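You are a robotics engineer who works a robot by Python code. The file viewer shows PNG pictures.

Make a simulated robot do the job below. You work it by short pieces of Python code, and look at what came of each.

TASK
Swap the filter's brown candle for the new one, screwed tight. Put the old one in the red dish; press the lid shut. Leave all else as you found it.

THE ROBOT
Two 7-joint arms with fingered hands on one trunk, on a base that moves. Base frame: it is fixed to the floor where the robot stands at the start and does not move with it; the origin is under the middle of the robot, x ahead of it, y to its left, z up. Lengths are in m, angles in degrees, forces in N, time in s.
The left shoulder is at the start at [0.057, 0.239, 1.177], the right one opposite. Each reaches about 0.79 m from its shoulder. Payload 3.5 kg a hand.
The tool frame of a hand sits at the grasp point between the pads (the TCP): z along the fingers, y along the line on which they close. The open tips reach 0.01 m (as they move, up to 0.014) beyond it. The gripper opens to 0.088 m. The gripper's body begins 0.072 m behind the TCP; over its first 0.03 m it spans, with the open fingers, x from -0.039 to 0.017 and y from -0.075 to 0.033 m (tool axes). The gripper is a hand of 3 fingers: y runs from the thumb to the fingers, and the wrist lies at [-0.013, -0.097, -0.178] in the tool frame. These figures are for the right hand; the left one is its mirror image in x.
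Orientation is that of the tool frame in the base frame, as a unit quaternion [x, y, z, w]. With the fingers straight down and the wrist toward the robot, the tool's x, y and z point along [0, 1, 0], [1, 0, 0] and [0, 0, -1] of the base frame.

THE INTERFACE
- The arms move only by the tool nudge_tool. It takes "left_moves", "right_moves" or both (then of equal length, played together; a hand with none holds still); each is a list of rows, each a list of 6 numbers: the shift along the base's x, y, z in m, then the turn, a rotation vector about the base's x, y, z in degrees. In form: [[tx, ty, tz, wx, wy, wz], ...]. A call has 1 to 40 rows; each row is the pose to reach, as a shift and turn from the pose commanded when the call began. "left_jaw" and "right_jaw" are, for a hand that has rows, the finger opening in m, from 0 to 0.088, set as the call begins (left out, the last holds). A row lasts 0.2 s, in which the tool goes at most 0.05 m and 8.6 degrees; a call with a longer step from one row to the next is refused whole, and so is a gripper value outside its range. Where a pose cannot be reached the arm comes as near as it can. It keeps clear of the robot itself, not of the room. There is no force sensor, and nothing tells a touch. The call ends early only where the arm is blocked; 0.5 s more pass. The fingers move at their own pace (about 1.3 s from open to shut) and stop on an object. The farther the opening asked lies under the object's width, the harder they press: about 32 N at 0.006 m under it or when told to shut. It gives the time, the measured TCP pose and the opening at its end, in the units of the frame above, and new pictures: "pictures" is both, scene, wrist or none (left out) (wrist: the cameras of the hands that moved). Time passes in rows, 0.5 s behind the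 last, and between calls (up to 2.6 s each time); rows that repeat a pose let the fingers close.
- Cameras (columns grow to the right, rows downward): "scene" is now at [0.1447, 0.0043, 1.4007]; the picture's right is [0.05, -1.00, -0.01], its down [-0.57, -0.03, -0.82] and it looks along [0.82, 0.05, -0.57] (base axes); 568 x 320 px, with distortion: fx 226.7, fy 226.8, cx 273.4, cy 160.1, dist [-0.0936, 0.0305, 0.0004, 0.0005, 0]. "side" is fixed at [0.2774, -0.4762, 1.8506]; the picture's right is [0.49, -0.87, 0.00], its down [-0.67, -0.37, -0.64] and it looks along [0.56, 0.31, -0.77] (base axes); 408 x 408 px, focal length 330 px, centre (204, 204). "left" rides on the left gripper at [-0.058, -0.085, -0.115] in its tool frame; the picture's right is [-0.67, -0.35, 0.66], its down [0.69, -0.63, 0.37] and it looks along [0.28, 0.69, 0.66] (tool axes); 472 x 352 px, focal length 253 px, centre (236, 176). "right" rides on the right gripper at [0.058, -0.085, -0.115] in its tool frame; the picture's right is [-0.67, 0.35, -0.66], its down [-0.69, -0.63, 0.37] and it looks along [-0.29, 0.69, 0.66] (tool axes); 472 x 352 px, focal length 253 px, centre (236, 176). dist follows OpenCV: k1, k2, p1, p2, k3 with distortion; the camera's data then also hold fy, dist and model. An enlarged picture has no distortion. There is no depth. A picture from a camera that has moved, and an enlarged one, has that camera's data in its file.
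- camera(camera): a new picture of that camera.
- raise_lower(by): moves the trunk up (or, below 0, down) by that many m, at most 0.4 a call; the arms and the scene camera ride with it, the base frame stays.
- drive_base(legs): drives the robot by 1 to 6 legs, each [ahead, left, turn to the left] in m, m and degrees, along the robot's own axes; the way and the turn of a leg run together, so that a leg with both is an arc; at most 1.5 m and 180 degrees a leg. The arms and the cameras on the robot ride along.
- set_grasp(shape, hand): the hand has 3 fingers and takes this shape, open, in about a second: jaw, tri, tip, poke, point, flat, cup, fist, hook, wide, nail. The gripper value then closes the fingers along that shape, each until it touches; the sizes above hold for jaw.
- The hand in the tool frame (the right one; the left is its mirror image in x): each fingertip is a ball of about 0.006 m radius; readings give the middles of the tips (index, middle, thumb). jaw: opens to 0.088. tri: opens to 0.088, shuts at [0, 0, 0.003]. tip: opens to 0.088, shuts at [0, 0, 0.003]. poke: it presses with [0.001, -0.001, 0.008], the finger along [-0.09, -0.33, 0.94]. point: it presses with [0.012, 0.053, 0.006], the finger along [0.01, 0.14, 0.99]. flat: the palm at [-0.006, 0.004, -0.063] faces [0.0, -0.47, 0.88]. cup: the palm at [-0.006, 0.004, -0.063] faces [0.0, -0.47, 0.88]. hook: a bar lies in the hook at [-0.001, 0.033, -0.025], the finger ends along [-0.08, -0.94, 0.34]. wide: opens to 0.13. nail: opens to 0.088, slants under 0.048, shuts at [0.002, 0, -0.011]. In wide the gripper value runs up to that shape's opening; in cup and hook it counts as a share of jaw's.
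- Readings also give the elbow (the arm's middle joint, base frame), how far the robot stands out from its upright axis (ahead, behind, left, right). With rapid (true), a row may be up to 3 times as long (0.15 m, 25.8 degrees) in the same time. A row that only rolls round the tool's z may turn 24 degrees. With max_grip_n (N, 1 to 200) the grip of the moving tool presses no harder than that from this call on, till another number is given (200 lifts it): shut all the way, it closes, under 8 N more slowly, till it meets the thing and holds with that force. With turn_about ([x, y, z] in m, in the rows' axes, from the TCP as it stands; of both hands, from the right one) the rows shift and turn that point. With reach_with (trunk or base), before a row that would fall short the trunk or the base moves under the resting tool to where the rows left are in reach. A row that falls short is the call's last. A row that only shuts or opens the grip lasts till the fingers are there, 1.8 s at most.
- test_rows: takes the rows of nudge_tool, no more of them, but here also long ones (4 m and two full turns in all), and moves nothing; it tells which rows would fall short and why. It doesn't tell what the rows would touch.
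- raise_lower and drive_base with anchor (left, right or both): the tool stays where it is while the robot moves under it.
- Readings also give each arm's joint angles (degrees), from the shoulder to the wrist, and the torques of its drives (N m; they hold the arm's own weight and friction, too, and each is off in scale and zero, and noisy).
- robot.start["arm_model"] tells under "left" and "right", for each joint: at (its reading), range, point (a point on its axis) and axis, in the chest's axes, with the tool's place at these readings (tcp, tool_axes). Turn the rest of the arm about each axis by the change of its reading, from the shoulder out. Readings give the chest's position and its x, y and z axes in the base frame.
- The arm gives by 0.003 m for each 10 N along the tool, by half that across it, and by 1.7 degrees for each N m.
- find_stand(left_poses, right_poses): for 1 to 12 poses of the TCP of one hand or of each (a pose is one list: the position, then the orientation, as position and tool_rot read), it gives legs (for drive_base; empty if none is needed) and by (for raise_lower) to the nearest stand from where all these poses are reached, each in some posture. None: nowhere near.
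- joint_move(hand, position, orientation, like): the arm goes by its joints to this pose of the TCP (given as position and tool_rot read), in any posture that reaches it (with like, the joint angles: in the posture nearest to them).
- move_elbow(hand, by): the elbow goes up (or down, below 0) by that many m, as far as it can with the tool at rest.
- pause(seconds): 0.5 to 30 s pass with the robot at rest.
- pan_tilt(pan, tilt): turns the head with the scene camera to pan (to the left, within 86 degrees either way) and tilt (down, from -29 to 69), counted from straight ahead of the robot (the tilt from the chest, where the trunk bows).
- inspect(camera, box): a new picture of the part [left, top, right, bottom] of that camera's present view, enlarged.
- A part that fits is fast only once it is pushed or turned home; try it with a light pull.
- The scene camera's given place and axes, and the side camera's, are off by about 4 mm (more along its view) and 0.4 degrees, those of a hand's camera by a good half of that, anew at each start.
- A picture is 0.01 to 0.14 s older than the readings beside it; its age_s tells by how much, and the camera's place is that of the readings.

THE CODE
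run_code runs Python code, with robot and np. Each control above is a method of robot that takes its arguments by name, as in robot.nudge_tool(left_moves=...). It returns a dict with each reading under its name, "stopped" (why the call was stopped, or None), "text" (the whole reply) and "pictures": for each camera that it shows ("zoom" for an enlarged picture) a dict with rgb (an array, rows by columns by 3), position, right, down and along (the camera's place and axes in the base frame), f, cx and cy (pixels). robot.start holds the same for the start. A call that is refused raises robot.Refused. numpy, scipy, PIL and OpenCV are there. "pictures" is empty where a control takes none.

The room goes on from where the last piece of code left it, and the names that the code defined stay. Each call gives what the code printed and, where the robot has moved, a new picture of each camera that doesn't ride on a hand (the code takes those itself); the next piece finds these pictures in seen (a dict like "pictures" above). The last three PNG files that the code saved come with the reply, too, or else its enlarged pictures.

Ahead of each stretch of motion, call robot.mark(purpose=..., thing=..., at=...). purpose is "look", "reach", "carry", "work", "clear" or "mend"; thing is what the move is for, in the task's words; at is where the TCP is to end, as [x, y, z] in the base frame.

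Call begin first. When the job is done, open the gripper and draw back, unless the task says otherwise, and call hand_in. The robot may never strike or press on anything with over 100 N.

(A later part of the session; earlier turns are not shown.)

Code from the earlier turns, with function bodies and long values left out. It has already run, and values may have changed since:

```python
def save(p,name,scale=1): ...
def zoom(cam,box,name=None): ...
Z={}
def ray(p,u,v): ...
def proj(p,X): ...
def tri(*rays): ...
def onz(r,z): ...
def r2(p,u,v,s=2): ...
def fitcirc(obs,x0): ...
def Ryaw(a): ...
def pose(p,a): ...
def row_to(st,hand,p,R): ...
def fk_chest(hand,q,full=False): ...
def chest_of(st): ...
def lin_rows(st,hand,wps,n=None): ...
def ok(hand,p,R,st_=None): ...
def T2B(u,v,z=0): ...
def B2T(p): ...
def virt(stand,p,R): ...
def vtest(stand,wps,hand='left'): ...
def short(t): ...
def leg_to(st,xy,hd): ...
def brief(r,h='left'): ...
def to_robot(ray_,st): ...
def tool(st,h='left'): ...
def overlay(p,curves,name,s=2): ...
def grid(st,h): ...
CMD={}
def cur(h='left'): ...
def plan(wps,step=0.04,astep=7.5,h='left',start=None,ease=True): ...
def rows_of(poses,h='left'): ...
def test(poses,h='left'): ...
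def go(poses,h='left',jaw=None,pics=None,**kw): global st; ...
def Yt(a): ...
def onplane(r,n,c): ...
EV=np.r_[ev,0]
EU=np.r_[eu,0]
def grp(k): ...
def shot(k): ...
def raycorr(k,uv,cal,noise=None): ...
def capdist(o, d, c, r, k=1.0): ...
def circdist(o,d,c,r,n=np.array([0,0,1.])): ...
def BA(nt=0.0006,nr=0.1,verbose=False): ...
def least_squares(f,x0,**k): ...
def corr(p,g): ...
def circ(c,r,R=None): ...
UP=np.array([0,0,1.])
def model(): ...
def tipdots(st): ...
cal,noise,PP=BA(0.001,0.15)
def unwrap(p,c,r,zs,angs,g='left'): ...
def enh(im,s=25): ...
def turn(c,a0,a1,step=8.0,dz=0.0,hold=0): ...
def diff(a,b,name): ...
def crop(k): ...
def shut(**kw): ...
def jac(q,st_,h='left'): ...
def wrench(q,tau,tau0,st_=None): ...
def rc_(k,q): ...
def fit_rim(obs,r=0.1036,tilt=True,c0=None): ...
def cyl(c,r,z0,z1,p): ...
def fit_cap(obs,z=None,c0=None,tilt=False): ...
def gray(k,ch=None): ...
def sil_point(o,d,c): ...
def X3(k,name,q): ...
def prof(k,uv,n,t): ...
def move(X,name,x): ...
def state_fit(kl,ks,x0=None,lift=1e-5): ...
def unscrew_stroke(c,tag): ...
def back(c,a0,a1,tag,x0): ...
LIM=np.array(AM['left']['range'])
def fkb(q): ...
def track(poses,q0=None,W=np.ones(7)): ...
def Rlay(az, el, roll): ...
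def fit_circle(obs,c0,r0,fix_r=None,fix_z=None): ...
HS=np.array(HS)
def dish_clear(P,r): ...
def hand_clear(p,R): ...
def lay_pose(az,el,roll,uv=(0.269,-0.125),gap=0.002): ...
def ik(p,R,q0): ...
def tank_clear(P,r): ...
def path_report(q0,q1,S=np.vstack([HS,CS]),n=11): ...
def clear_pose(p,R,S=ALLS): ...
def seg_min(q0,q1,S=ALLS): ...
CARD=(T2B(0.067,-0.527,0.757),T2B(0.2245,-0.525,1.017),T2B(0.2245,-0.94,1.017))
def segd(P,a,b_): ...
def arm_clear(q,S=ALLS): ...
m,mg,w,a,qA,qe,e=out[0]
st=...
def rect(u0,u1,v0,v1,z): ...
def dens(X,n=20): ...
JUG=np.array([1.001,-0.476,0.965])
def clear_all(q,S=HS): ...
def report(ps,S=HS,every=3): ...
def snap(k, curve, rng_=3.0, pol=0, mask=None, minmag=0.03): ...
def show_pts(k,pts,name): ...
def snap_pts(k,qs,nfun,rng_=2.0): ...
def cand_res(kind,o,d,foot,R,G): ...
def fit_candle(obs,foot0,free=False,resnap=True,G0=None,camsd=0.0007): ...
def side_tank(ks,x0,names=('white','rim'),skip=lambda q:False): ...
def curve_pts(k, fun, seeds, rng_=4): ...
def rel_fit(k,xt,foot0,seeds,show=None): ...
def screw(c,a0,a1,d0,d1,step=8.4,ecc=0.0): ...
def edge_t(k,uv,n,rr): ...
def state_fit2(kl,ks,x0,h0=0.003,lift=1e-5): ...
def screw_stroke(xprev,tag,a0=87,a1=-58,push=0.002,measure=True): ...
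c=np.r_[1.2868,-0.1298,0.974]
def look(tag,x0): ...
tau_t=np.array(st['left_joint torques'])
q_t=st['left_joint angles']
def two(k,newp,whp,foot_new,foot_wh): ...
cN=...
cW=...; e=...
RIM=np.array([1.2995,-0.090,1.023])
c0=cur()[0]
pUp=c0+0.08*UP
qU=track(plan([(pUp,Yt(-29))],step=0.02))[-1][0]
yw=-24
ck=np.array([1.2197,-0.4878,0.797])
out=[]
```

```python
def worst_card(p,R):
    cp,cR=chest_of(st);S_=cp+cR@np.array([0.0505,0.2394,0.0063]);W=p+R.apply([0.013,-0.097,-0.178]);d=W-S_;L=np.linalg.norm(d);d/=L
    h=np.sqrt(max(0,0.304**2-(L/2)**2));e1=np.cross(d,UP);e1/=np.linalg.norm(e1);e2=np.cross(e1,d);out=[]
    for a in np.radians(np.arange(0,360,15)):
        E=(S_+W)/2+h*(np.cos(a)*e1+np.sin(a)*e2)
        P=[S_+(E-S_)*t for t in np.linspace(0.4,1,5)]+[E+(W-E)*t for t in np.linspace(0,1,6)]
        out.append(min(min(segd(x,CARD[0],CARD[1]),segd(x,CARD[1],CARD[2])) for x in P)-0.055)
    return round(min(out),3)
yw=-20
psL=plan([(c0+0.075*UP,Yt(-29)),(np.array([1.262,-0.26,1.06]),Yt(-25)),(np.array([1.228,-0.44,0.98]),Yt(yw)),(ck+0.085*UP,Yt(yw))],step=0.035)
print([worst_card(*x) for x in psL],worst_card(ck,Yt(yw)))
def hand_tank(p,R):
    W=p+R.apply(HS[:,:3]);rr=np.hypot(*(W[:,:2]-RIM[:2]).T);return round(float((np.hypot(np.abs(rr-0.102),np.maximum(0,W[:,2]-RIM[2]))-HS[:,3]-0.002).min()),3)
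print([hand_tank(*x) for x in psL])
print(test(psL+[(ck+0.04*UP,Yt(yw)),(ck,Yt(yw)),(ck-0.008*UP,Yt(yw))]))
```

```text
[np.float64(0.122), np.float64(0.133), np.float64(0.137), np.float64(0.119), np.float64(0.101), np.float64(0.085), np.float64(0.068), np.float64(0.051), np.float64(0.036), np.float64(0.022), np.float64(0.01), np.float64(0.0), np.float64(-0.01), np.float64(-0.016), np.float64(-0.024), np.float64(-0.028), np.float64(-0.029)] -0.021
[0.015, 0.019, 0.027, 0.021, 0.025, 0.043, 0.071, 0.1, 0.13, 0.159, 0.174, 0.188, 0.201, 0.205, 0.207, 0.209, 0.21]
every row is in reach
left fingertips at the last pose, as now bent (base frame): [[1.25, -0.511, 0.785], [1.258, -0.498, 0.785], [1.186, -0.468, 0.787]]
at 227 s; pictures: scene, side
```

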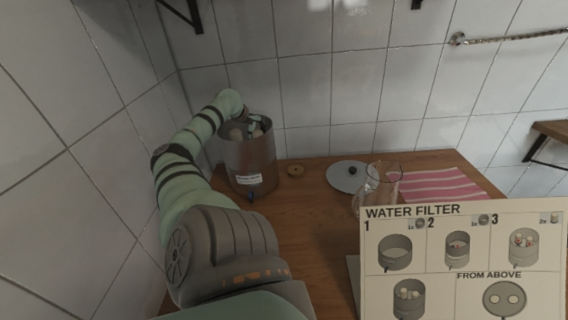

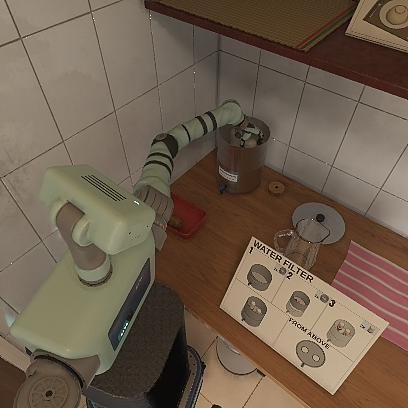

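```python
robot.mark(purpose='reach',thing='lid',at=list(map(float,ck)))
pm=np.array([1.236,-0.41,1.0])
ps=plan([(c0+0.075*UP,Yt(-29)),(np.array([1.262,-0.26,1.06]),Yt(-25)),(pm,Yt(yw))],step=0.035)
print([float(worst_card(*x)) for x in ps][-3:],min(hand_tank(*x) for x in ps))
go(ps);print('elbow',B2T(st['left_elbow']));stL50=st
Z['L50']=zoom('left',[200,60,472,330],'a.png');Z['sd_f50']=zoom('side',[195,95,305,205],'b.png');Z['sc_50']=zoom('scene',[205,90,300,205],'c.png')
report(plan([(ck+0.07*UP,Yt(yw)),(ck,Yt(yw))],step=0.02),every=4)
```

```text
[0.013, 0.007, 0.004] 0.015
t 230.7 stopped None |pos [1.2382, -0.4098, 0.9994] rot [0.869, 0.494, -0.002, -0.005] open 0.0623
  q [-67.2, 131.4, 22.5, 52.8, 143.5, -35.8, 32.5] tau [6.3, 2.38, 2.04, -3.29, 0.15, 0.23, 0.01] elbow [0.9539, -0.1722, 1.276] base [0.4492, -0.0845, -80.4] chest [0.4486, -0.0918, 1.175]
  err [ 0.0022  0.0002 -0.0006] [ 0.3843  0.4831 -0.1662]
elbow [ 0.3003 -0.355   1.276 ]
14 {'tank': 0.145, 'jug': 0.018, 'card': 0.046, 'wall': 0.348, 'back': 0.112, 'low': 0.017}
    [-69. 133.  22.  53. 143. -34.  34.] [ 0.3021 -0.3631  1.2725] [ 0.5344 -0.4987  1.1716]
    [-91. 145.  34.  36. 155. -34.  30.] [ 0.2969 -0.4157  1.2124] [ 0.5334 -0.5474  1.1161]
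    [-94. 145.  29.  49. 157. -18.  29.] [ 0.3004 -0.407   1.2095] [ 0.5024 -0.514   1.0356]
    [-120.  154.   58.   22.  153.  -27.   27.] [ 0.2905 -0.4068  1.1243] [ 0.5107 -0.5138  0.974 ]
    [-124.  157.   64.   16.  151.  -29.   24.] [ 0.2593 -0.4228  1.0649] [ 0.5127 -0.516   0.9668]
left hand would fall short: row 2, 3, 4, 5, 6, 7, 8, 9, 10, 11, 12, 13, 14 (row 2: joint 1, 5 at its end (1 is at the shoulder); short by 0.01 m and 0.0 degrees; another posture of the arm reaches the last pose; with reach_with the robot looks for a
at 231 s; pictures: scene, side, a.png, b.png, c.png
```

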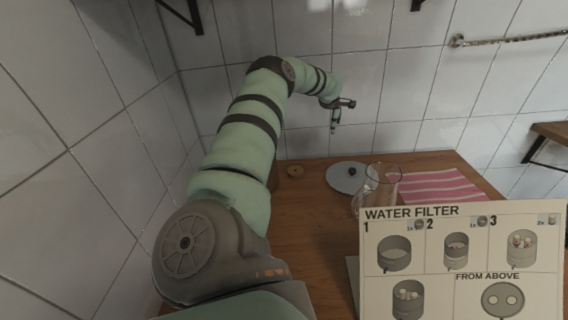

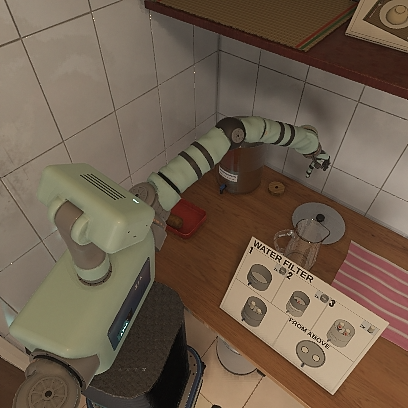

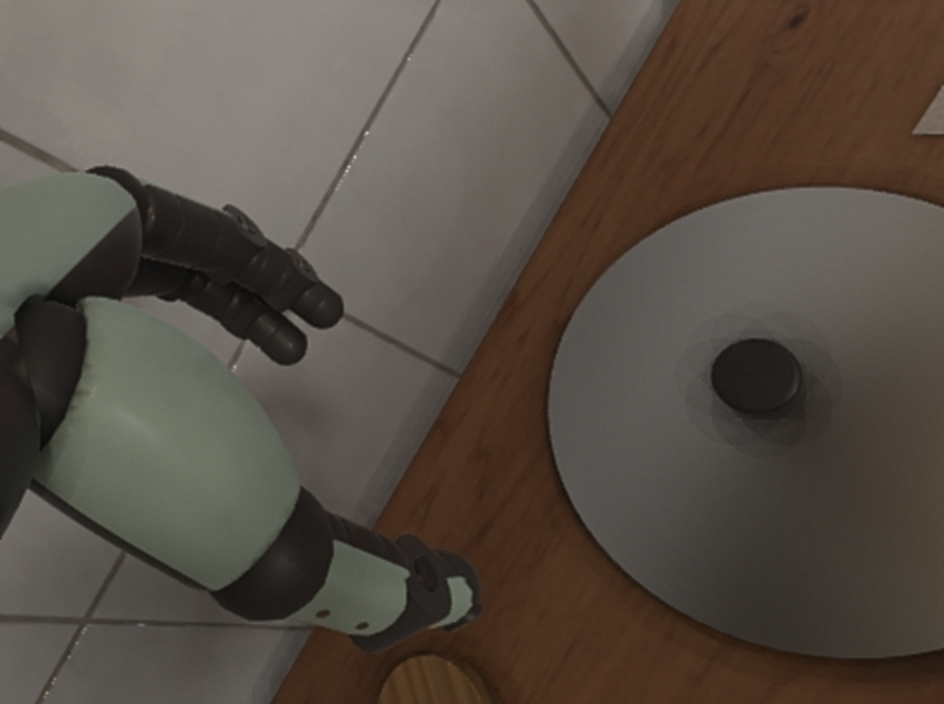

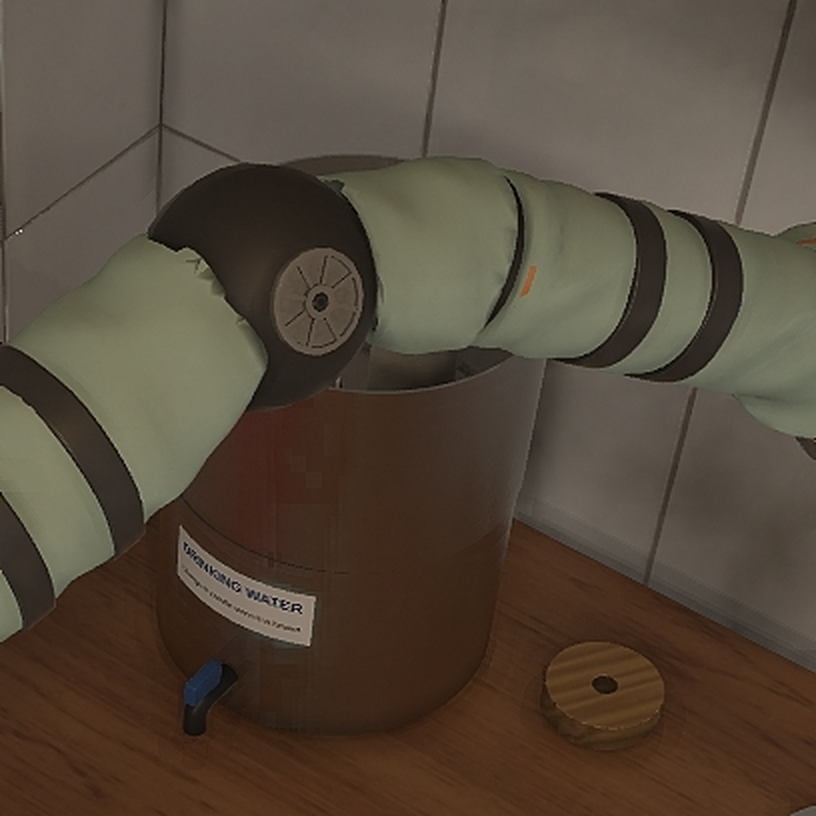

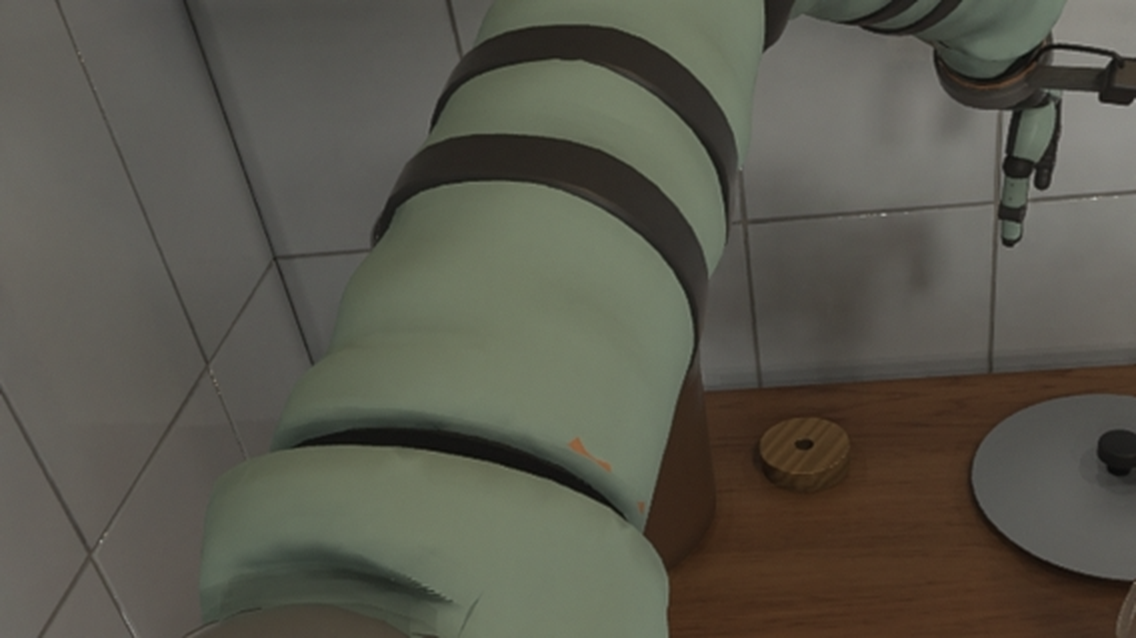

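```python
import inspect as _i
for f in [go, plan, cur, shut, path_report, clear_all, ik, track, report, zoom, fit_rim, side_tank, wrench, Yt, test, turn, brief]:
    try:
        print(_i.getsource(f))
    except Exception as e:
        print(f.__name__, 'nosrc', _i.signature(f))
print(st.keys())
print(CMD)
```

```text
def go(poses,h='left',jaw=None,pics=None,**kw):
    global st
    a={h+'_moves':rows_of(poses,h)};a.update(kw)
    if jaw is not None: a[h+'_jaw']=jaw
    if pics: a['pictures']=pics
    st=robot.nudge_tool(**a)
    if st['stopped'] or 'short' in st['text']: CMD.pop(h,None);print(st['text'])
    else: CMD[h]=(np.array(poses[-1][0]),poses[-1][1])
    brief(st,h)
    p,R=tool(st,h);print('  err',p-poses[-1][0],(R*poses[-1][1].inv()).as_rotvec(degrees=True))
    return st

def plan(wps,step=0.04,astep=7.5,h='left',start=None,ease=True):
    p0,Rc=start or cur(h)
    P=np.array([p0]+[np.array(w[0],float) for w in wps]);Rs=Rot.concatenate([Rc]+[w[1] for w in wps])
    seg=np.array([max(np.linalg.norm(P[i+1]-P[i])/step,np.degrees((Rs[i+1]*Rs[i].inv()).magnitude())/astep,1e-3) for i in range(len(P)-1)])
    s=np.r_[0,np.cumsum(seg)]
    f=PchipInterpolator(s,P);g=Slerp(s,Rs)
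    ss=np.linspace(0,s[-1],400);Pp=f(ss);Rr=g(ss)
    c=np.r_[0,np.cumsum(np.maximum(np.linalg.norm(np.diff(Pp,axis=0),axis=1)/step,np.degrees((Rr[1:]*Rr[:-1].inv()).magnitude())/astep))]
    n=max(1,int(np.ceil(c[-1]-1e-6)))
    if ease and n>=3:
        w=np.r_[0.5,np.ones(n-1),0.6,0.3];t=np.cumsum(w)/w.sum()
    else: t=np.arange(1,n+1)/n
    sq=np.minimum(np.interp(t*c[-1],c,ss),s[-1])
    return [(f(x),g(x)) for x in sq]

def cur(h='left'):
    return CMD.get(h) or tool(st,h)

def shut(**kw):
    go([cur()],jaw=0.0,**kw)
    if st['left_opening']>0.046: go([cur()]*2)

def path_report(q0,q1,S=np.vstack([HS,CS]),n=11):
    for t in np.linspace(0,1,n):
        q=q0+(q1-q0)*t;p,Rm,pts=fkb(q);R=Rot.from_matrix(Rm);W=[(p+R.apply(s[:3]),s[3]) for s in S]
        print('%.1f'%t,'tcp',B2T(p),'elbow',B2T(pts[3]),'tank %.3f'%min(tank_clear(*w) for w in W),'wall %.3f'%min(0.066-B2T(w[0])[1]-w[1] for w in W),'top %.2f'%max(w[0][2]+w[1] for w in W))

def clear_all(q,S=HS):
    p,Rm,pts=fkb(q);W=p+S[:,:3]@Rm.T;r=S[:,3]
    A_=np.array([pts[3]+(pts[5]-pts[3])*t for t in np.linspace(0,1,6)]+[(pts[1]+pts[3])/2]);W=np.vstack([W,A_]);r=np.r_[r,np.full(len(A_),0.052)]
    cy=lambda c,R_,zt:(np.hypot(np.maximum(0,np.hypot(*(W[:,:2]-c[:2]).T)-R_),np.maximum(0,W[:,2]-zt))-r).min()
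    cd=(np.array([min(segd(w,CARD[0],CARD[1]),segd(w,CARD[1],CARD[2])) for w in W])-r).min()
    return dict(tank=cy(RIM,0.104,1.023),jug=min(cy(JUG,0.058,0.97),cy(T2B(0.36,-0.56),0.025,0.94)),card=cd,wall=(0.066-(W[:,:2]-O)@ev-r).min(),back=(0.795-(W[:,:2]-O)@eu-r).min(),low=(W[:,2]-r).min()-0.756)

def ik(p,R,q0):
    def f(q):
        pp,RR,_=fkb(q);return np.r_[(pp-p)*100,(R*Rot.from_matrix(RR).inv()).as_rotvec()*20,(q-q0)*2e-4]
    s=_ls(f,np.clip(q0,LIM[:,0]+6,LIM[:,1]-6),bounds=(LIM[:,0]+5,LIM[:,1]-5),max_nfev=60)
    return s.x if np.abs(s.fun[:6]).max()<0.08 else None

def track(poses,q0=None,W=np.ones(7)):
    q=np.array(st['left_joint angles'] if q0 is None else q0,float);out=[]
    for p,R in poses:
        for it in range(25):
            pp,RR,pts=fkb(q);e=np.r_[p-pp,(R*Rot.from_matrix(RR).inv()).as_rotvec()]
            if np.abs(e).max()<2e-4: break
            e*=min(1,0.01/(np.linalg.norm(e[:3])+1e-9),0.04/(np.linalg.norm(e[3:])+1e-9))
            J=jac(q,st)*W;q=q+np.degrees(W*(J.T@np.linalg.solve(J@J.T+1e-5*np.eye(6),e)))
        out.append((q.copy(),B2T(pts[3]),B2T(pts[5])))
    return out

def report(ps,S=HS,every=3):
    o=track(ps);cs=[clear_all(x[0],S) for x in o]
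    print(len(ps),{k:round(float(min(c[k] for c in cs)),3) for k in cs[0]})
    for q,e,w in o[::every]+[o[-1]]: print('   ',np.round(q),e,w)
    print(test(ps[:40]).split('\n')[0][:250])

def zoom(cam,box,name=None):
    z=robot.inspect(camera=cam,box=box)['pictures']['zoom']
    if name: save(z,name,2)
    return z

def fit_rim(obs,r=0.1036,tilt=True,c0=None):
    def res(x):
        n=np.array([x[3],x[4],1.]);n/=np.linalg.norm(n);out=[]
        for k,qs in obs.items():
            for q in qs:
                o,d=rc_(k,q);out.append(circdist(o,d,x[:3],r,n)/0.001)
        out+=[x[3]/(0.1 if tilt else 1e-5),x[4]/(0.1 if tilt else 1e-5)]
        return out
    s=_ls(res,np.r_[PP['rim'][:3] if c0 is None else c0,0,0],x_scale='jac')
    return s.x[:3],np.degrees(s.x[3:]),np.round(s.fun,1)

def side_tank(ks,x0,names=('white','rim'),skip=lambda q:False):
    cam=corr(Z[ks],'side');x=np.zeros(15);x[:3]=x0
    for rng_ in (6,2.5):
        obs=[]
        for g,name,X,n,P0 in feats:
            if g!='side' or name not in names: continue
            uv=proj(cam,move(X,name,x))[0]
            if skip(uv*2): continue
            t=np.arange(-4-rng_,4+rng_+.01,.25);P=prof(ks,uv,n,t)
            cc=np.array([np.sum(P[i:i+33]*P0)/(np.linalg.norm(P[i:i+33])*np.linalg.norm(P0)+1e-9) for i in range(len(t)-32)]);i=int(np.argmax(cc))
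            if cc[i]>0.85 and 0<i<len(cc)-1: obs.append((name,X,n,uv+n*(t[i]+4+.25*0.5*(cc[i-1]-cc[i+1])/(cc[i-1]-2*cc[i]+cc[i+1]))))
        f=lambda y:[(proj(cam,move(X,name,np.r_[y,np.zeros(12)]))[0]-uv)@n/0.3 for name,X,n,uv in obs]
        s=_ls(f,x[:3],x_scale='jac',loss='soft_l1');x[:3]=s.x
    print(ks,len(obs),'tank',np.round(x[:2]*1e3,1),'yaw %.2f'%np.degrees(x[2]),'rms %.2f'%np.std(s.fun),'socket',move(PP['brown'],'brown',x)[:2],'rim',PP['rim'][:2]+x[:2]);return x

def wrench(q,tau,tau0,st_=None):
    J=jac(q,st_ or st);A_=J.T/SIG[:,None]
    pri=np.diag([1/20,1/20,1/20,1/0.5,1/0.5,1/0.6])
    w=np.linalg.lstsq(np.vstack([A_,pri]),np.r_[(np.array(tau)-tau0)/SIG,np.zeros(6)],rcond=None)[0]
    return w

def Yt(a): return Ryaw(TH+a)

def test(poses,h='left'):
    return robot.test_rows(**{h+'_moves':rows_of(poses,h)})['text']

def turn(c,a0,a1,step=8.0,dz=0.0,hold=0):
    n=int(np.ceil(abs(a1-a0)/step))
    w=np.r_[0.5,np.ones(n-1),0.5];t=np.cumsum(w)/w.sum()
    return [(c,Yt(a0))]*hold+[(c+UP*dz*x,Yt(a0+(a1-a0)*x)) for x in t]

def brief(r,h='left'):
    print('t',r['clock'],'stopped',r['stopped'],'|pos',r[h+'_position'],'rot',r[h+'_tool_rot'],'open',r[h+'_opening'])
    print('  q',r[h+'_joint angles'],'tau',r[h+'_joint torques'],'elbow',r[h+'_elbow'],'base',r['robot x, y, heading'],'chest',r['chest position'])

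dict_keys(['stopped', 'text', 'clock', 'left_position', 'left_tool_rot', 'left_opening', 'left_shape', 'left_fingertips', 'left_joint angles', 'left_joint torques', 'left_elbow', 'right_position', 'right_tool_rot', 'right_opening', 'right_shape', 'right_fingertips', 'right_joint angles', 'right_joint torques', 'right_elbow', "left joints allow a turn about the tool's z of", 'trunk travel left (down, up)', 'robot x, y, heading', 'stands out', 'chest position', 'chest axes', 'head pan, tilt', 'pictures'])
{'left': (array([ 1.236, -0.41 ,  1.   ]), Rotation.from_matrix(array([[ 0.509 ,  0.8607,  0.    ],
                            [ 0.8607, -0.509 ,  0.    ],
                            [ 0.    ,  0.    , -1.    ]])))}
at 231 s; pictures: none, as the robot has not moved
```

```python
q0=np.array(st['left_joint angles'],float)
print(q0, LIM.T)
ck=np.array([1.2197,-0.4878,0.797]);yw=-20
hov=ck+0.085*UP
for like in ([43,70,-33,43,76,-57,46],[41,67,-22,43,70,-61,44],q0,[-50,110,20,40,140,-40,30],[-20,100,20,40,120,-40,30],[0,90,0,40,100,-50,40]):
    q1=ik(hov,Yt(yw),np.array(like,float))
    if q1 is None: print(like,None);continue
    print('like',like,'->',np.round(q1),'elbow',B2T(fkb(q1)[2][3]))
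    cs=[clear_all(q0+(q1-q0)*t) for t in np.linspace(0,1,21)]
    print('  ',{k:round(float(min(c[k] for c in cs)),3) for k in cs[0]})
    print('  ',[np.round(B2T(fkb(q0+(q1-q0)*t)[0]),3).tolist() for t in np.linspace(0,1,6)])
print(B2T(ck),B2T(RIM))
a=robot.camera(camera='left')['pictures']['left'];save(a,'L_now',2)
a=robot.camera(camera='side')['pictures']['side'];save(a,'S_now',2)
a=robot.camera(camera='scene')['pictures']['scene'];save(a,'C_now',2)
```

```text
[-67.2 131.4  22.5  52.8 143.5 -35.8  32.5] [[ -66.  -23. -147.    2. -164. -164. -172.]
 [ 170.  147.  147.  144.  164.  164.  172.]]
like [43, 70, -33, 43, 76, -57, 46] -> [ 44.  70. -34.  43.  73. -58.  52.] elbow [ 0.3216 -0.3823  1.1062]
   {'tank': 0.025, 'jug': 0.039, 'card': 0.14, 'wall': 0.251, 'back': 0.039, 'low': 0.111}
   [[0.623, -0.534, 1.002], [0.679, -0.437, 1.072], [0.698, -0.362, 1.05], [0.692, -0.365, 0.97], [0.666, -0.458, 0.895], [0.62, -0.616, 0.882]]
like [41, 67, -22, 43, 70, -61, 44] -> [ 41.  67. -23.  43.  67. -62.  51.] elbow [ 0.3177 -0.3838  1.0928]
   {'tank': 0.027, 'jug': 0.039, 'card': 0.133, 'wall': 0.248, 'back': 0.039, 'low': 0.112}
   [[0.623, -0.534, 1.002], [0.678, -0.438, 1.074], [0.698, -0.364, 1.053], [0.694, -0.365, 0.974], [0.668, -0.458, 0.898], [0.62, -0.616, 0.882]]
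[-67.2 131.4  22.5  52.8 143.5 -35.8  32.5] None
[-50, 110, 20, 40, 140, -40, 30] None
like [-20, 100, 20, 40, 120, -40, 30] -> [ 42.  67. -26.  43.  69. -61.  51.] elbow [ 0.3188 -0.3832  1.0961]
   {'tank': 0.026, 'jug': 0.039, 'card': 0.135, 'wall': 0.249, 'back': 0.039, 'low': 0.111}
   [[0.623, -0.534, 1.002], [0.678, -0.438, 1.074], [0.698, -0.364, 1.052], [0.693, -0.365, 0.973], [0.668, -0.458, 0.897], [0.62, -0.616, 0.882]]
like [0, 90, 0, 40, 100, -50, 40] -> [ 42.  68. -27.  43.  69. -61.  51.] elbow [ 0.3192 -0.383   1.0974]
   {'tank': 0.026, 'jug': 0.039, 'card': 0.135, 'wall': 0.249, 'back': 0.039, 'low': 0.111}
   [[0.623, -0.534, 1.002], [0.678, -0.438, 1.073], [0.698, -0.364, 1.052], [0.693, -0.365, 0.972], [0.668, -0.458, 0.897], [0.62, -0.616, 0.882]]
[ 0.6196 -0.6163  0.797 ] [ 0.6249 -0.2106  1.023 ]
Traceback (most recent call last):
  File "code93", line 13, in <module>
    a=robot.camera(camera='left')['pictures']['left'];save(a,'L_now',2)
                                                      ~~~~^^^^^^^^^^^^^
  File "code1", line 7, in save
    im.save(name)
    ~~~~~~~^^^^^^
ValueError: unknown file extension:
at 231 s; pictures: none, as the robot has not moved
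```

```python
for cam_,n_ in (('left','L_now.png'),('side','S_now.png'),('scene','C_now.png')):
    save(robot.camera(camera=cam_)['pictures'][cam_],n_,2)
p0,R0=tool(st,'left')
print('shoulder',B2T(fkb(q0)[2][1]),'wrist',B2T(fkb(q0)[2][5]))
def swivel(q,p,R,sgn,n=40,d=4):
    out=[];q=q.copy();prev=None
    for i in range(n):
        J=jac(q,st);v=np.linalg.svd(J)[2][-1]
        if prev is None: v*=np.sign(v[0])*sgn
        elif v@prev<0: v=-v
        prev=v;q=q+v*d
        q=track([(p,R)],q)[0][0];out.append(q.copy())
    return out
for sgn in (1,-1):
    print(sgn)
    for q in swivel(q0,p0,R0,sgn,n=56)[::4]:
        c=clear_all(q);print(np.round(q),B2T(fkb(q)[2][3]),{k:round(float(v),3) for k,v in c.items() if k in('tank','jug','card')})
```

```text
shoulder [ 0.0185 -0.3052  1.185 ] wrist [ 0.5383 -0.4893  1.1805]
1
[-68. 133.  21.  52. 147. -35.  31.] [ 0.3021 -0.3601  1.2745] {'tank': 0.178, 'jug': 0.149, 'card': 0.242}
[-65. 136.  12.  52. 158. -33.  25.] [ 0.298  -0.3718  1.2796] {'tank': 0.178, 'jug': 0.149, 'card': 0.24}
[-64. 139.   4.  52. 169. -31.  18.] [ 0.2938 -0.3837  1.2828] {'tank': 0.178, 'jug': 0.149, 'card': 0.238}
[-64. 142.  -2.  52. 182. -30.  11.] [ 0.2896 -0.3956  1.2844] {'tank': 0.178, 'jug': 0.149, 'card': 0.235}
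[-65. 145.  -8.  52. 194. -30.   3.] [ 0.2853 -0.4075  1.2844] {'tank': 0.178, 'jug': 0.149, 'card': 0.232}
[-66. 148. -14.  52. 207. -31.  -3.] [ 0.2809 -0.4195  1.2828] {'tank': 0.178, 'jug': 0.149, 'card': 0.229}
[-67. 151. -19.  52. 220. -33. -10.] [ 0.2764 -0.4318  1.2794] {'tank': 0.178, 'jug': 0.149, 'card': 0.224}
[-69. 154. -25.  52. 234. -36. -15.] [ 0.2718 -0.4445  1.2738] {'tank': 0.178, 'jug': 0.149, 'card': 0.216}
[-72. 158. -32.  52. 247. -39. -18.] [ 0.2671 -0.4571  1.2656] {'tank': 0.178, 'jug': 0.149, 'card': 0.206}
[-75. 161. -38.  52. 259. -44. -21.] [ 0.2625 -0.4692  1.2545] {'tank': 0.178, 'jug': 0.149, 'card': 0.194}
[-79. 164. -46.  51. 272. -49. -21.] [ 0.2584 -0.4798  1.2406] {'tank': 0.178, 'jug': 0.149, 'card': 0.179}
[-83. 167. -53.  51. 284. -54. -20.] [ 0.255  -0.488   1.2244] {'tank': 0.178, 'jug': 0.149, 'card': 0.161}
[-88. 169. -61.  51. 295. -60. -18.] [ 0.2527 -0.4932  1.2066] {'tank': 0.178, 'jug': 0.149, 'card': 0.142}
[-93. 171. -69.  51. 306. -66. -15.] [ 0.2515 -0.4951  1.1879] {'tank': 0.178, 'jug': 0.149, 'card': 0.124}
-1
[-69. 131.  26.  52. 142. -36.  33.] [ 0.304  -0.3547  1.2715] {'tank': 0.178, 'jug': 0.149, 'card': 0.243}
[-74. 129.  37.  52. 133. -39.  38.] [ 0.3073 -0.3449  1.2646] {'tank': 0.178, 'jug': 0.149, 'card': 0.244}
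[-81. 127.  49.  51. 126. -42.  41.] [ 0.3099 -0.337   1.2575] {'tank': 0.178, 'jug': 0.149, 'card': 0.245}
[-88. 125.  61.  51. 120. -45.  43.] [ 0.3119 -0.3308  1.2505] {'tank': 0.178, 'jug': 0.149, 'card': 0.245}
[-96. 125.  74.  51. 115. -48.  45.] [ 0.3134 -0.3259  1.2438] {'tank': 0.178, 'jug': 0.149, 'card': 0.245}
[-104.  124.   86.   51.  111.  -50.   46.] [ 0.3146 -0.3219  1.2372] {'tank': 0.178, 'jug': 0.149, 'card': 0.245}
[-113.  124.   99.   51.  106.  -52.   47.] [ 0.3155 -0.3185  1.2303] {'tank': 0.178, 'jug': 0.149, 'card': 0.244}
[-121.  125.  112.   51.  102.  -55.   48.] [ 0.3163 -0.3154  1.2229] {'tank': 0.178, 'jug': 0.149, 'card': 0.243}
[-129.  126.  124.   51.   98.  -58.   48.] [ 0.3169 -0.3127  1.2143] {'tank': 0.178, 'jug': 0.149, 'card': 0.241}
[-136.  128.  137.   51.   93.  -61.   49.] [ 0.3172 -0.3106  1.2038] {'tank': 0.178, 'jug': 0.149, 'card': 0.237}
[-143.  130.  150.   52.   88.  -65.   49.] [ 0.317  -0.3095  1.1906] {'tank': 0.178, 'jug': 0.149, 'card': 0.231}
[-147.  134.  163.   52.   82.  -70.   48.] [ 0.3157 -0.3106  1.174 ] {'tank': 0.176, 'jug': 0.149, 'card': 0.222}
[-149.  139.  175.   52.   75.  -75.   47.] [ 0.313  -0.3155  1.1544] {'tank': 0.173, 'jug': 0.149, 'card': 0.21}
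[-149.  144.  186.   52.   67.  -80.   45.] [ 0.3086 -0.3254  1.1341] {'tank': 0.171, 'jug': 0.149, 'card': 0.194}
at 231 s; pictures: L_now.png, S_now.png, C_now.png
```

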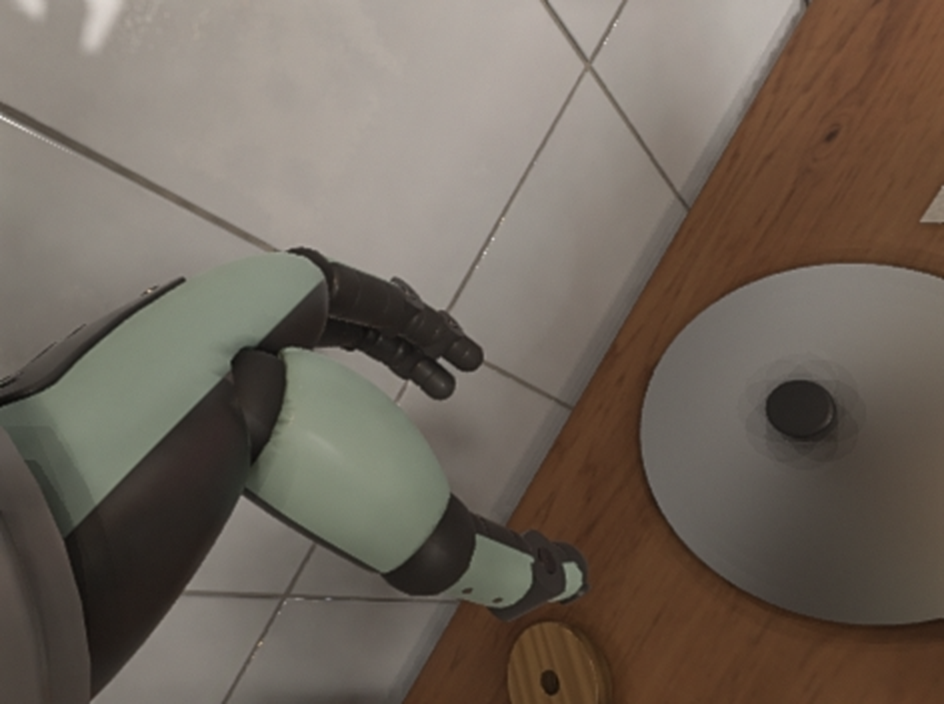

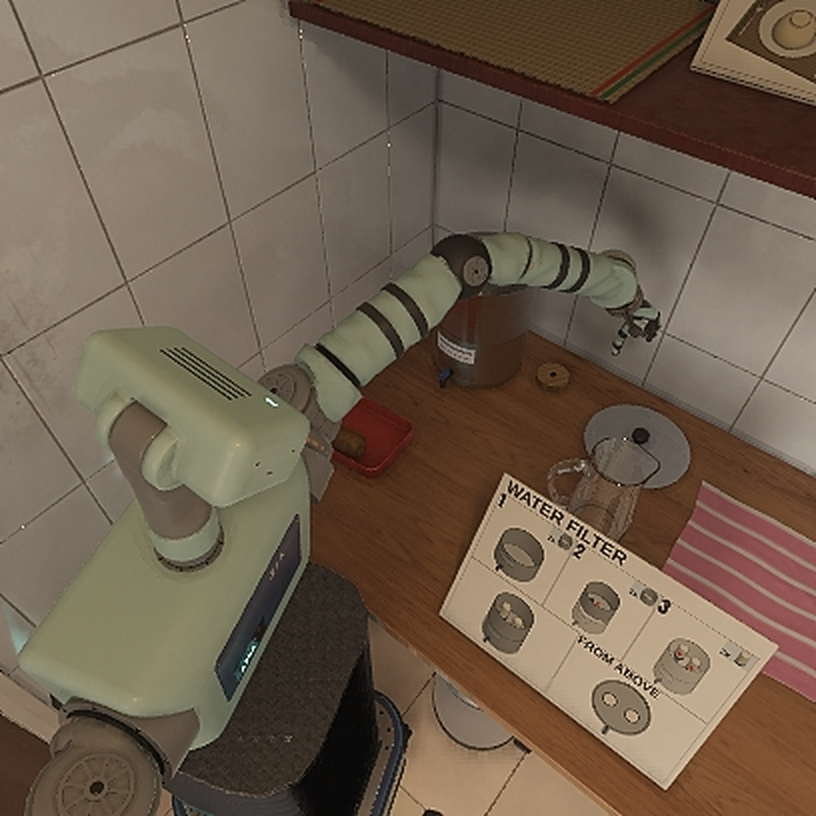

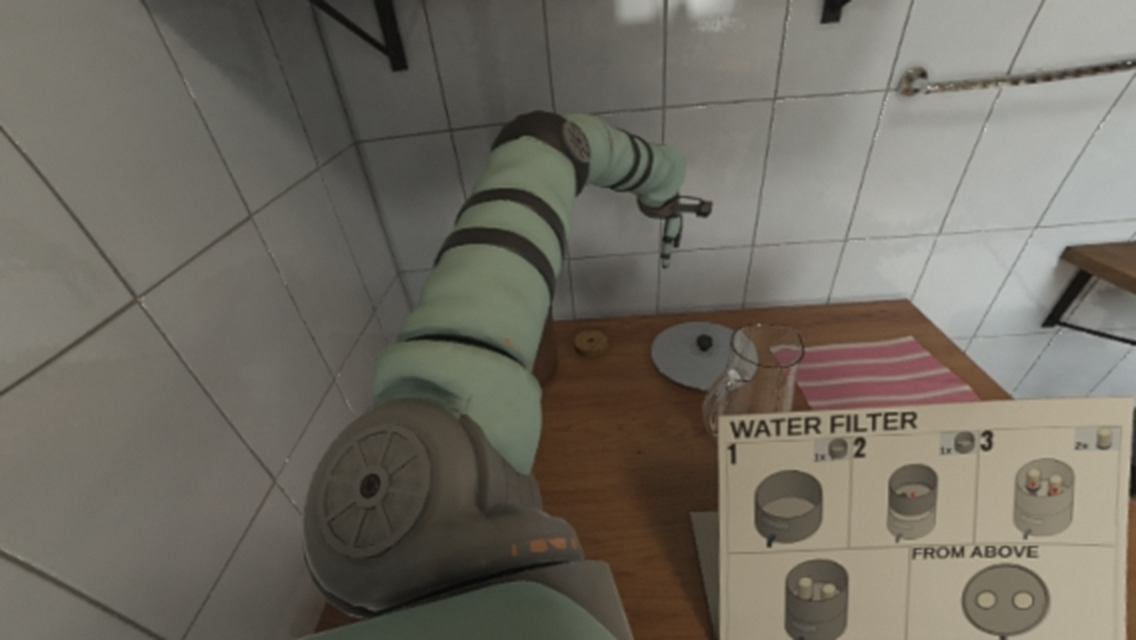

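```python
res=[]
rng=np.random.default_rng(0)
for dz,du,dv,yw_ in [(0.085,0,0,-20),(0.12,-0.02,0,-20),(0.16,-0.03,-0.02,-20),(0.2,-0.05,-0.05,-20),(0.2,-0.08,-0.02,-20),(0.12,0,0,-10),(0.12,0,0,0)]:
    hv=ck+dz*UP+du*EU+dv*EV
    qa=ik(hv,Yt(yw_),np.array([43,70,-33,43,76,-57,46.]))
    if qa is None: continue
    qs=swivel(qa,hv,Yt(yw_),1,n=50)[::3][::-1]+[qa]+swivel(qa,hv,Yt(yw_),-1,n=70)[::3]
    print(dz,du,dv,yw_)
    for q1 in qs:
        if np.any(q1<LIM[:,0]+5) or np.any(q1>LIM[:,1]-5): continue
        cs=[clear_all(q0+(q1-q0)*t) for t in np.linspace(0,1,13)]
        c={k:round(float(min(c[k] for c in cs)),3) for k in ('tank','jug','card','back')}
        if min(c.values())>0.03: print('   ',np.round(q1),np.round(B2T(fkb(q1)[2][3]),3),c)
```

```text
8. -59.  21.] [ 0.332 -0.367  1.191] {'tank': 0.087, 'jug': 0.081, 'card': 0.192, 'back': 0.066}
    [ 56.  83. -47.  55. 104. -62.  22.] [ 0.332 -0.367  1.179] {'tank': 0.09, 'jug': 0.081, 'card': 0.189, 'back': 0.067}
    [ 52.  80. -38.  55. 100. -66.  23.] [ 0.332 -0.367  1.166] {'tank': 0.091, 'jug': 0.081, 'card': 0.184, 'back': 0.068}
    [ 48.  78. -29.  55.  95. -70.  24.] [ 0.331 -0.369  1.152] {'tank': 0.091, 'jug': 0.081, 'card': 0.178, 'back': 0.07}
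    [ 47.  77. -25.  54.  94. -71.  24.] [ 0.33  -0.37   1.148] {'tank': 0.091, 'jug': 0.081, 'card': 0.175, 'back': 0.07}
    [ 47.  75. -22.  54.  92. -73.  24.] [ 0.33  -0.372  1.143] {'tank': 0.09, 'jug': 0.081, 'card': 0.172, 'back': 0.07}
    [ 45.  72. -13.  54.  87. -77.  24.] [ 0.327 -0.377  1.128] {'tank': 0.089, 'jug': 0.081, 'card': 0.159, 'back': 0.071}
    [ 44.  68.  -5.  54.  82. -82.  23.] [ 0.323 -0.385  1.114] {'tank': 0.086, 'jug': 0.081, 'card': 0.145, 'back': 0.072}
    [ 44.  64.   4.  54.  76. -87.  22.] [ 0.318 -0.395  1.1  ] {'tank': 0.084, 'jug': 0.081, 'card': 0.128, 'back': 0.072}
    [ 45.  59.  12.  54.  70. -91.  21.] [ 0.311 -0.407  1.088] {'tank': 0.081, 'jug': 0.081, 'card': 0.111, 'back': 0.071}
    [ 46.  55.  20.  54.  64. -95.  19.] [ 0.304 -0.421  1.078] {'tank': 0.078, 'jug': 0.081, 'card': 0.092, 'back': 0.07}
    [ 48.  51.  28.  55.  57. -98.  16.] [ 0.296 -0.437  1.071] {'tank': 0.076, 'jug': 0.081, 'card': 0.074, 'back': 0.069}
    [  51.   47.   35.   55.   50. -100.   13.] [ 0.288 -0.454  1.068] {'tank': 0.075, 'jug': 0.081, 'card': 0.056, 'back': 0.066}
    [  54.   44.   43.   55.   42. -102.    9.] [ 0.279 -0.471  1.067] {'tank': 0.076, 'jug': 0.081, 'card': 0.04, 'back': 0.062}
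0.2 -0.08 -0.02 -20
    [ 110.   93. -135.   72.  126.  -34.   17.] [ 0.317 -0.35   1.282] {'tank': 0.069, 'jug': 0.059, 'card': 0.211, 'back': 0.069}
    [ 105.   94. -126.   72.  122.  -36.   20.] [ 0.32  -0.344  1.273] {'tank': 0.076, 'jug': 0.059, 'card': 0.211, 'back': 0.07}
    [  98.   95. -117.   73.  119.  -39.   22.] [ 0.322 -0.339  1.265] {'tank': 0.083, 'jug': 0.059, 'card': 0.211, 'back': 0.073}
    [  92.   96. -108.   73.  116.  -41.   24.] [ 0.324 -0.335  1.258] {'tank': 0.09, 'jug': 0.059, 'card': 0.211, 'back': 0.075}
    [ 85.  96. -99.  73. 114. -43.  25.] [ 0.326 -0.331  1.25 ] {'tank': 0.096, 'jug': 0.059, 'card': 0.211, 'back': 0.077}
    [ 78.  96. -89.  73. 112. -45.  26.] [ 0.327 -0.328  1.243] {'tank': 0.102, 'jug': 0.059, 'card': 0.211, 'back': 0.08}
    [ 71.  96. -80.  73. 111. -47.  27.] [ 0.328 -0.325  1.236] {'tank': 0.107, 'jug': 0.059, 'card': 0.211, 'back': 0.082}
    [ 64.  96. -71.  73. 109. -50.  28.] [ 0.329 -0.322  1.228] {'tank': 0.112, 'jug': 0.059, 'card': 0.211, 'back': 0.085}
    [ 57.  95. -62.  73. 107. -52.  29.] [ 0.33  -0.319  1.219] {'tank': 0.117, 'jug': 0.059, 'card': 0.211, 'back': 0.087}
    [ 50.  94. -52.  72. 105. -55.  30.] [ 0.331 -0.317  1.209] {'tank': 0.12, 'jug': 0.059, 'card': 0.211, 'back': 0.089}
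    [ 44.  92. -43.  72. 103. -58.  31.] [ 0.332 -0.315  1.197] {'tank': 0.123, 'jug': 0.059, 'card': 0.211, 'back': 0.092}
    [ 39.  90. -33.  72. 100. -62.  32.] [ 0.333 -0.314  1.184] {'tank': 0.124, 'jug': 0.059, 'card': 0.21, 'back': 0.093}
    [ 35.  87. -24.  72.  97. -66.  32.] [ 0.333 -0.314  1.167] {'tank': 0.124, 'jug': 0.059, 'card': 0.205, 'back': 0.095}
    [ 33.  85. -21.  71.  96. -68.  33.] [ 0.332 -0.315  1.161] {'tank': 0.123, 'jug': 0.059, 'card': 0.202, 'back': 0.095}
    [ 32.  84. -18.  71.  95. -70.  33.] [ 0.332 -0.315  1.155] {'tank': 0.122, 'jug': 0.059, 'card': 0.2, 'back': 0.096}
    [ 30.  80. -10.  71.  91. -75.  33.] [ 0.33  -0.319  1.135] {'tank': 0.119, 'jug': 0.059, 'card': 0.191, 'back': 0.097}
    [ 29.  75.  -2.  71.  87. -81.  33.] [ 0.327 -0.326  1.114] {'tank': 0.114, 'jug': 0.059, 'card': 0.179, 'back': 0.098}
    [ 30.  69.   6.  71.  83. -88.  32.] [ 0.322 -0.337  1.092] {'tank': 0.109, 'jug': 0.059, 'card': 0.164, 'back': 0.098}
    [ 31.  64.  13.  71.  78. -94.  31.] [ 0.315 -0.351  1.073] {'tank': 0.104, 'jug': 0.059, 'card': 0.146, 'back': 0.099}
    [  33.   58.   20.   71.   74. -100.   30.] [ 0.307 -0.369  1.055] {'tank': 0.099, 'jug': 0.059, 'card': 0.127, 'back': 0.099}
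    [  36.   53.   27.   72.   68. -105.   27.] [ 0.297 -0.389  1.042] {'tank': 0.095, 'jug': 0.059, 'card': 0.104, 'back': 0.099}
    [  39.   48.   33.   72.   62. -109.   24.] [ 0.286 -0.412  1.032] {'tank': 0.091, 'jug': 0.059, 'card': 0.078, 'back': 0.098}
    [  43.   43.   40.   72.   56. -113.   20.] [ 0.275 -0.435  1.027] {'tank': 0.088, 'jug': 0.059, 'card': 0.052, 'back': 0.097}
    [ 84.  26.  98.  73. -16. -97. -34.] [ 0.205 -0.585  1.143] {'tank': 0.081, 'jug': 0.059, 'card': 0.037, 'back': 0.034}
0.12 0 0 -10
    [ 56.  79. -66.  41. 114. -46.  14.] [ 0.33  -0.378  1.158] {'tank': 0.034, 'jug': 0.067, 'card': 0.176, 'back': 0.04}
    [ 52.  78. -56.  41. 109. -49.  16.] [ 0.33  -0.376  1.15 ] {'tank': 0.038, 'jug': 0.067, 'card': 0.173, 'back': 0.04}
    [ 49.  77. -47.  41. 103. -52.  17.] [ 0.329 -0.374  1.14 ] {'tank': 0.042, 'jug': 0.067, 'card': 0.169, 'back': 0.04}
    [ 46.  75. -38.  40.  97. -55.  17.] [ 0.328 -0.374  1.131] {'tank': 0.044, 'jug': 0.067, 'card': 0.163, 'back': 0.04}
    [ 44.  72. -28.  40.  91. -58.  17.] [ 0.326 -0.375  1.12 ] {'tank': 0.045, 'jug': 0.067, 'card': 0.157, 'back': 0.04}
    [ 43.  72. -25.  40.  89. -60.  17.] [ 0.325 -0.375  1.117] {'tank': 0.046, 'jug': 0.067, 'card': 0.154, 'back': 0.04}
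    [ 43.  71. -22.  40.  87. -61.  17.] [ 0.324 -0.376  1.113] {'tank': 0.046, 'jug': 0.067, 'card': 0.152, 'back': 0.04}
    [ 41.  68. -13.  40.  81. -64.  17.] [ 0.321 -0.379  1.103] {'tank': 0.047, 'jug': 0.067, 'card': 0.143, 'back': 0.04}
    [ 41.  65.  -4.  40.  75. -67.  16.] [ 0.318 -0.384  1.093] {'tank': 0.046, 'jug': 0.067, 'card': 0.134, 'back': 0.039}
    [ 41.  62.   5.  40.  68. -71.  15.] [ 0.314 -0.391  1.084] {'tank': 0.044, 'jug': 0.067, 'card': 0.123, 'back': 0.038}
    [ 41.  59.  14.  40.  61. -74.  13.] [ 0.309 -0.399  1.076] {'tank': 0.043, 'jug': 0.067, 'card': 0.111, 'back': 0.036}
    [ 43.  55.  22.  40.  54. -76.  11.] [ 0.304 -0.408  1.069] {'tank': 0.042, 'jug': 0.067, 'card': 0.099, 'back': 0.034}
0.12 0 0 0
    [ 59.  80. -72.  45. 104. -46.  35.] [ 0.331 -0.378  1.166] {'tank': 0.035, 'jug': 0.063, 'card': 0.178, 'back': 0.042}
    [ 55.  79. -62.  45.  99. -49.  36.] [ 0.331 -0.375  1.157] {'tank': 0.039, 'jug': 0.063, 'card': 0.175, 'back': 0.043}
    [ 51.  78. -52.  45.  95. -52.  36.] [ 0.33  -0.373  1.147] {'tank': 0.042, 'jug': 0.063, 'card': 0.171, 'back': 0.043}
    [ 47.  76. -43.  45.  90. -55.  36.] [ 0.329 -0.372  1.136] {'tank': 0.045, 'jug': 0.063, 'card': 0.166, 'back': 0.043}
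    [ 44.  74. -33.  44.  85. -59.  36.] [ 0.327 -0.371  1.125] {'tank': 0.047, 'jug': 0.063, 'card': 0.161, 'back': 0.043}
    [ 43.  73. -30.  44.  83. -60.  36.] [ 0.326 -0.372  1.121] {'tank': 0.047, 'jug': 0.063, 'card': 0.159, 'back': 0.043}
    [ 43.  72. -27.  44.  81. -61.  36.] [ 0.325 -0.372  1.117] {'tank': 0.048, 'jug': 0.063, 'card': 0.157, 'back': 0.043}
    [ 41.  69. -17.  44.  75. -65.  35.] [ 0.322 -0.375  1.105] {'tank': 0.048, 'jug': 0.063, 'card': 0.148, 'back': 0.043}
    [ 40.  66.  -8.  44.  70. -68.  33.] [ 0.319 -0.379  1.093] {'tank': 0.047, 'jug': 0.063, 'card': 0.137, 'back': 0.043}
    [ 39.  62.   1.  44.  63. -71.  32.] [ 0.314 -0.386  1.082] {'tank': 0.047, 'jug': 0.063, 'card': 0.126, 'back': 0.042}
    [ 40.  59.   9.  44.  57. -74.  29.] [ 0.309 -0.394  1.072] {'tank': 0.046, 'jug': 0.063, 'card': 0.113, 'back': 0.04}
    [ 41.  55.  18.  44.  50. -77.  27.] [ 0.303 -0.404  1.064] {'tank': 0.044, 'jug': 0.063, 'card': 0.099, 'back': 0.038}
    [ 42.  52.  26.  44.  43. -79.  24.] [ 0.297 -0.416  1.057] {'tank': 0.042, 'jug': 0.063, 'card': 0.085, 'back': 0.035}
    [ 44.  49.  34.  44.  36. -80.  20.] [ 0.291 -0.428  1.053] {'tank': 0.042, 'jug': 0.063, 'card': 0.071, 'back': 0.031}
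at 231 s; pictures: none, as the robot has not moved
```

```python
for dz,du,dv in [(0.16,-0.03,-0.02),(0.17,-0.04,-0.03),(0.18,-0.04,-0.035)]:
    hv=ck+dz*UP+du*EU+dv*EV
    q1=ik(hv,Yt(yw),np.array([50,79,-38,52,96,-63,28.]))
    cs=[clear_all(q0+(q1-q0)*t) for t in np.linspace(0,1,25)]
    print(np.round(q1),{k:round(float(min(c[k] for c in cs)),3) for k in cs[0]})
    P=np.array([fkb(q0+(q1-q0)*t)[0] for t in np.linspace(0,1,25)])
    print('  maxdev',max(segd(p,p0,hv) for p in P))
    ps=plan([(ck+0.07*UP,Yt(yw)),(ck,Yt(yw))],start=(hv,Yt(yw)),step=0.03)
    o=track(ps,q1);cs=[clear_all(x[0]) for x in o]
    print('  down',{k:round(float(min(c[k] for c in cs)),3) for k in cs[0]},np.round(o[-1][0]))
```

```text
[ 45.  79. -34.  51. 102. -61.  15.] {'tank': 0.074, 'jug': 0.089, 'card': 0.183, 'wall': 0.26, 'back': 0.06, 'low': 0.184}
  maxdev 0.15024892983664864
  down {'tank': 0.159, 'jug': 0.021, 'card': 0.052, 'wall': 0.361, 'back': 0.122, 'low': 0.017} [ 54.  53. -31.  -1. 113. -50. -34.]
[ 46.  80. -36.  54. 101. -62.  19.] {'tank': 0.082, 'jug': 0.088, 'card': 0.184, 'wall': 0.261, 'back': 0.065, 'low': 0.192}
  maxdev 0.14176877794848858
  down {'tank': 0.155, 'jug': 0.016, 'card': 0.055, 'wall': 0.36, 'back': 0.122, 'low': 0.017} [ 45.  59. -37.  19. 113. -47. -20.]
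[ 48.  80. -36.  53. 101. -63.  19.] {'tank': 0.083, 'jug': 0.089, 'card': 0.183, 'wall': 0.262, 'back': 0.065, 'low': 0.199}
  maxdev 0.1427563352033297
  down {'tank': 0.162, 'jug': 0.013, 'card': 0.079, 'wall': 0.363, 'back': 0.122, 'low': 0.007} [ 37.  64. -39.  35. 109. -44.  -8.]
at 231 s; pictures: none, as the robot has not moved
```

```python
print(HS, B2T(JUG))
for yw_ in (-10,-15,-20,-25):
  for like in ([50,60,-45,18,100,-45,10],[50,58,-25,18,75,-50,30]):
    q=ik(ck,Yt(yw_),np.array(like,float))
    if q is None: print(yw_,None);continue
    p,Rm,pts=fkb(q);W=p+HS[:,:3]@Rm.T;r=HS[:,3]
    d=np.hypot(np.maximum(0,np.hypot(*(W[:,:2]-JUG[:2]).T)-0.058),np.maximum(0,W[:,2]-0.97))-r
    print(yw_,np.round(q),{k:round(float(v),3) for k,v in clear_all(q).items()},'hand-jug',d.min().round(3),d.argmin(),'elbow',B2T(pts[3]),'wrist',B2T(pts[5]))
```

```text
[[-0.005  0.04   0.003  0.007]
 [ 0.009  0.04   0.003  0.007]
 [ 0.    -0.04   0.002  0.007]
 [-0.008  0.044 -0.012  0.009]
 [ 0.012  0.049 -0.012  0.009]
 [-0.011  0.043 -0.03   0.009]
 [ 0.015  0.051 -0.033  0.009]
 [-0.012  0.028 -0.062  0.011]
 [ 0.014  0.028 -0.07   0.011]
 [ 0.    -0.04  -0.012  0.009]
 [ 0.    -0.035 -0.035  0.011]
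 [ 0.    -0.025 -0.055  0.015]
 [ 0.     0.    -0.085  0.022]
 [ 0.01  -0.035 -0.11   0.03 ]
 [ 0.012 -0.06  -0.135  0.047]
 [ 0.013 -0.097 -0.178  0.06 ]
 [-0.06  -0.09  -0.12   0.024]
 [-0.035 -0.085 -0.13   0.015]] [ 0.4025 -0.645   0.965 ]
-10 None
-10 None
-15 None
-15 None
-20 None
-20 None
-25 None
-25 None
at 231 s; pictures: none, as the robot has not moved
```

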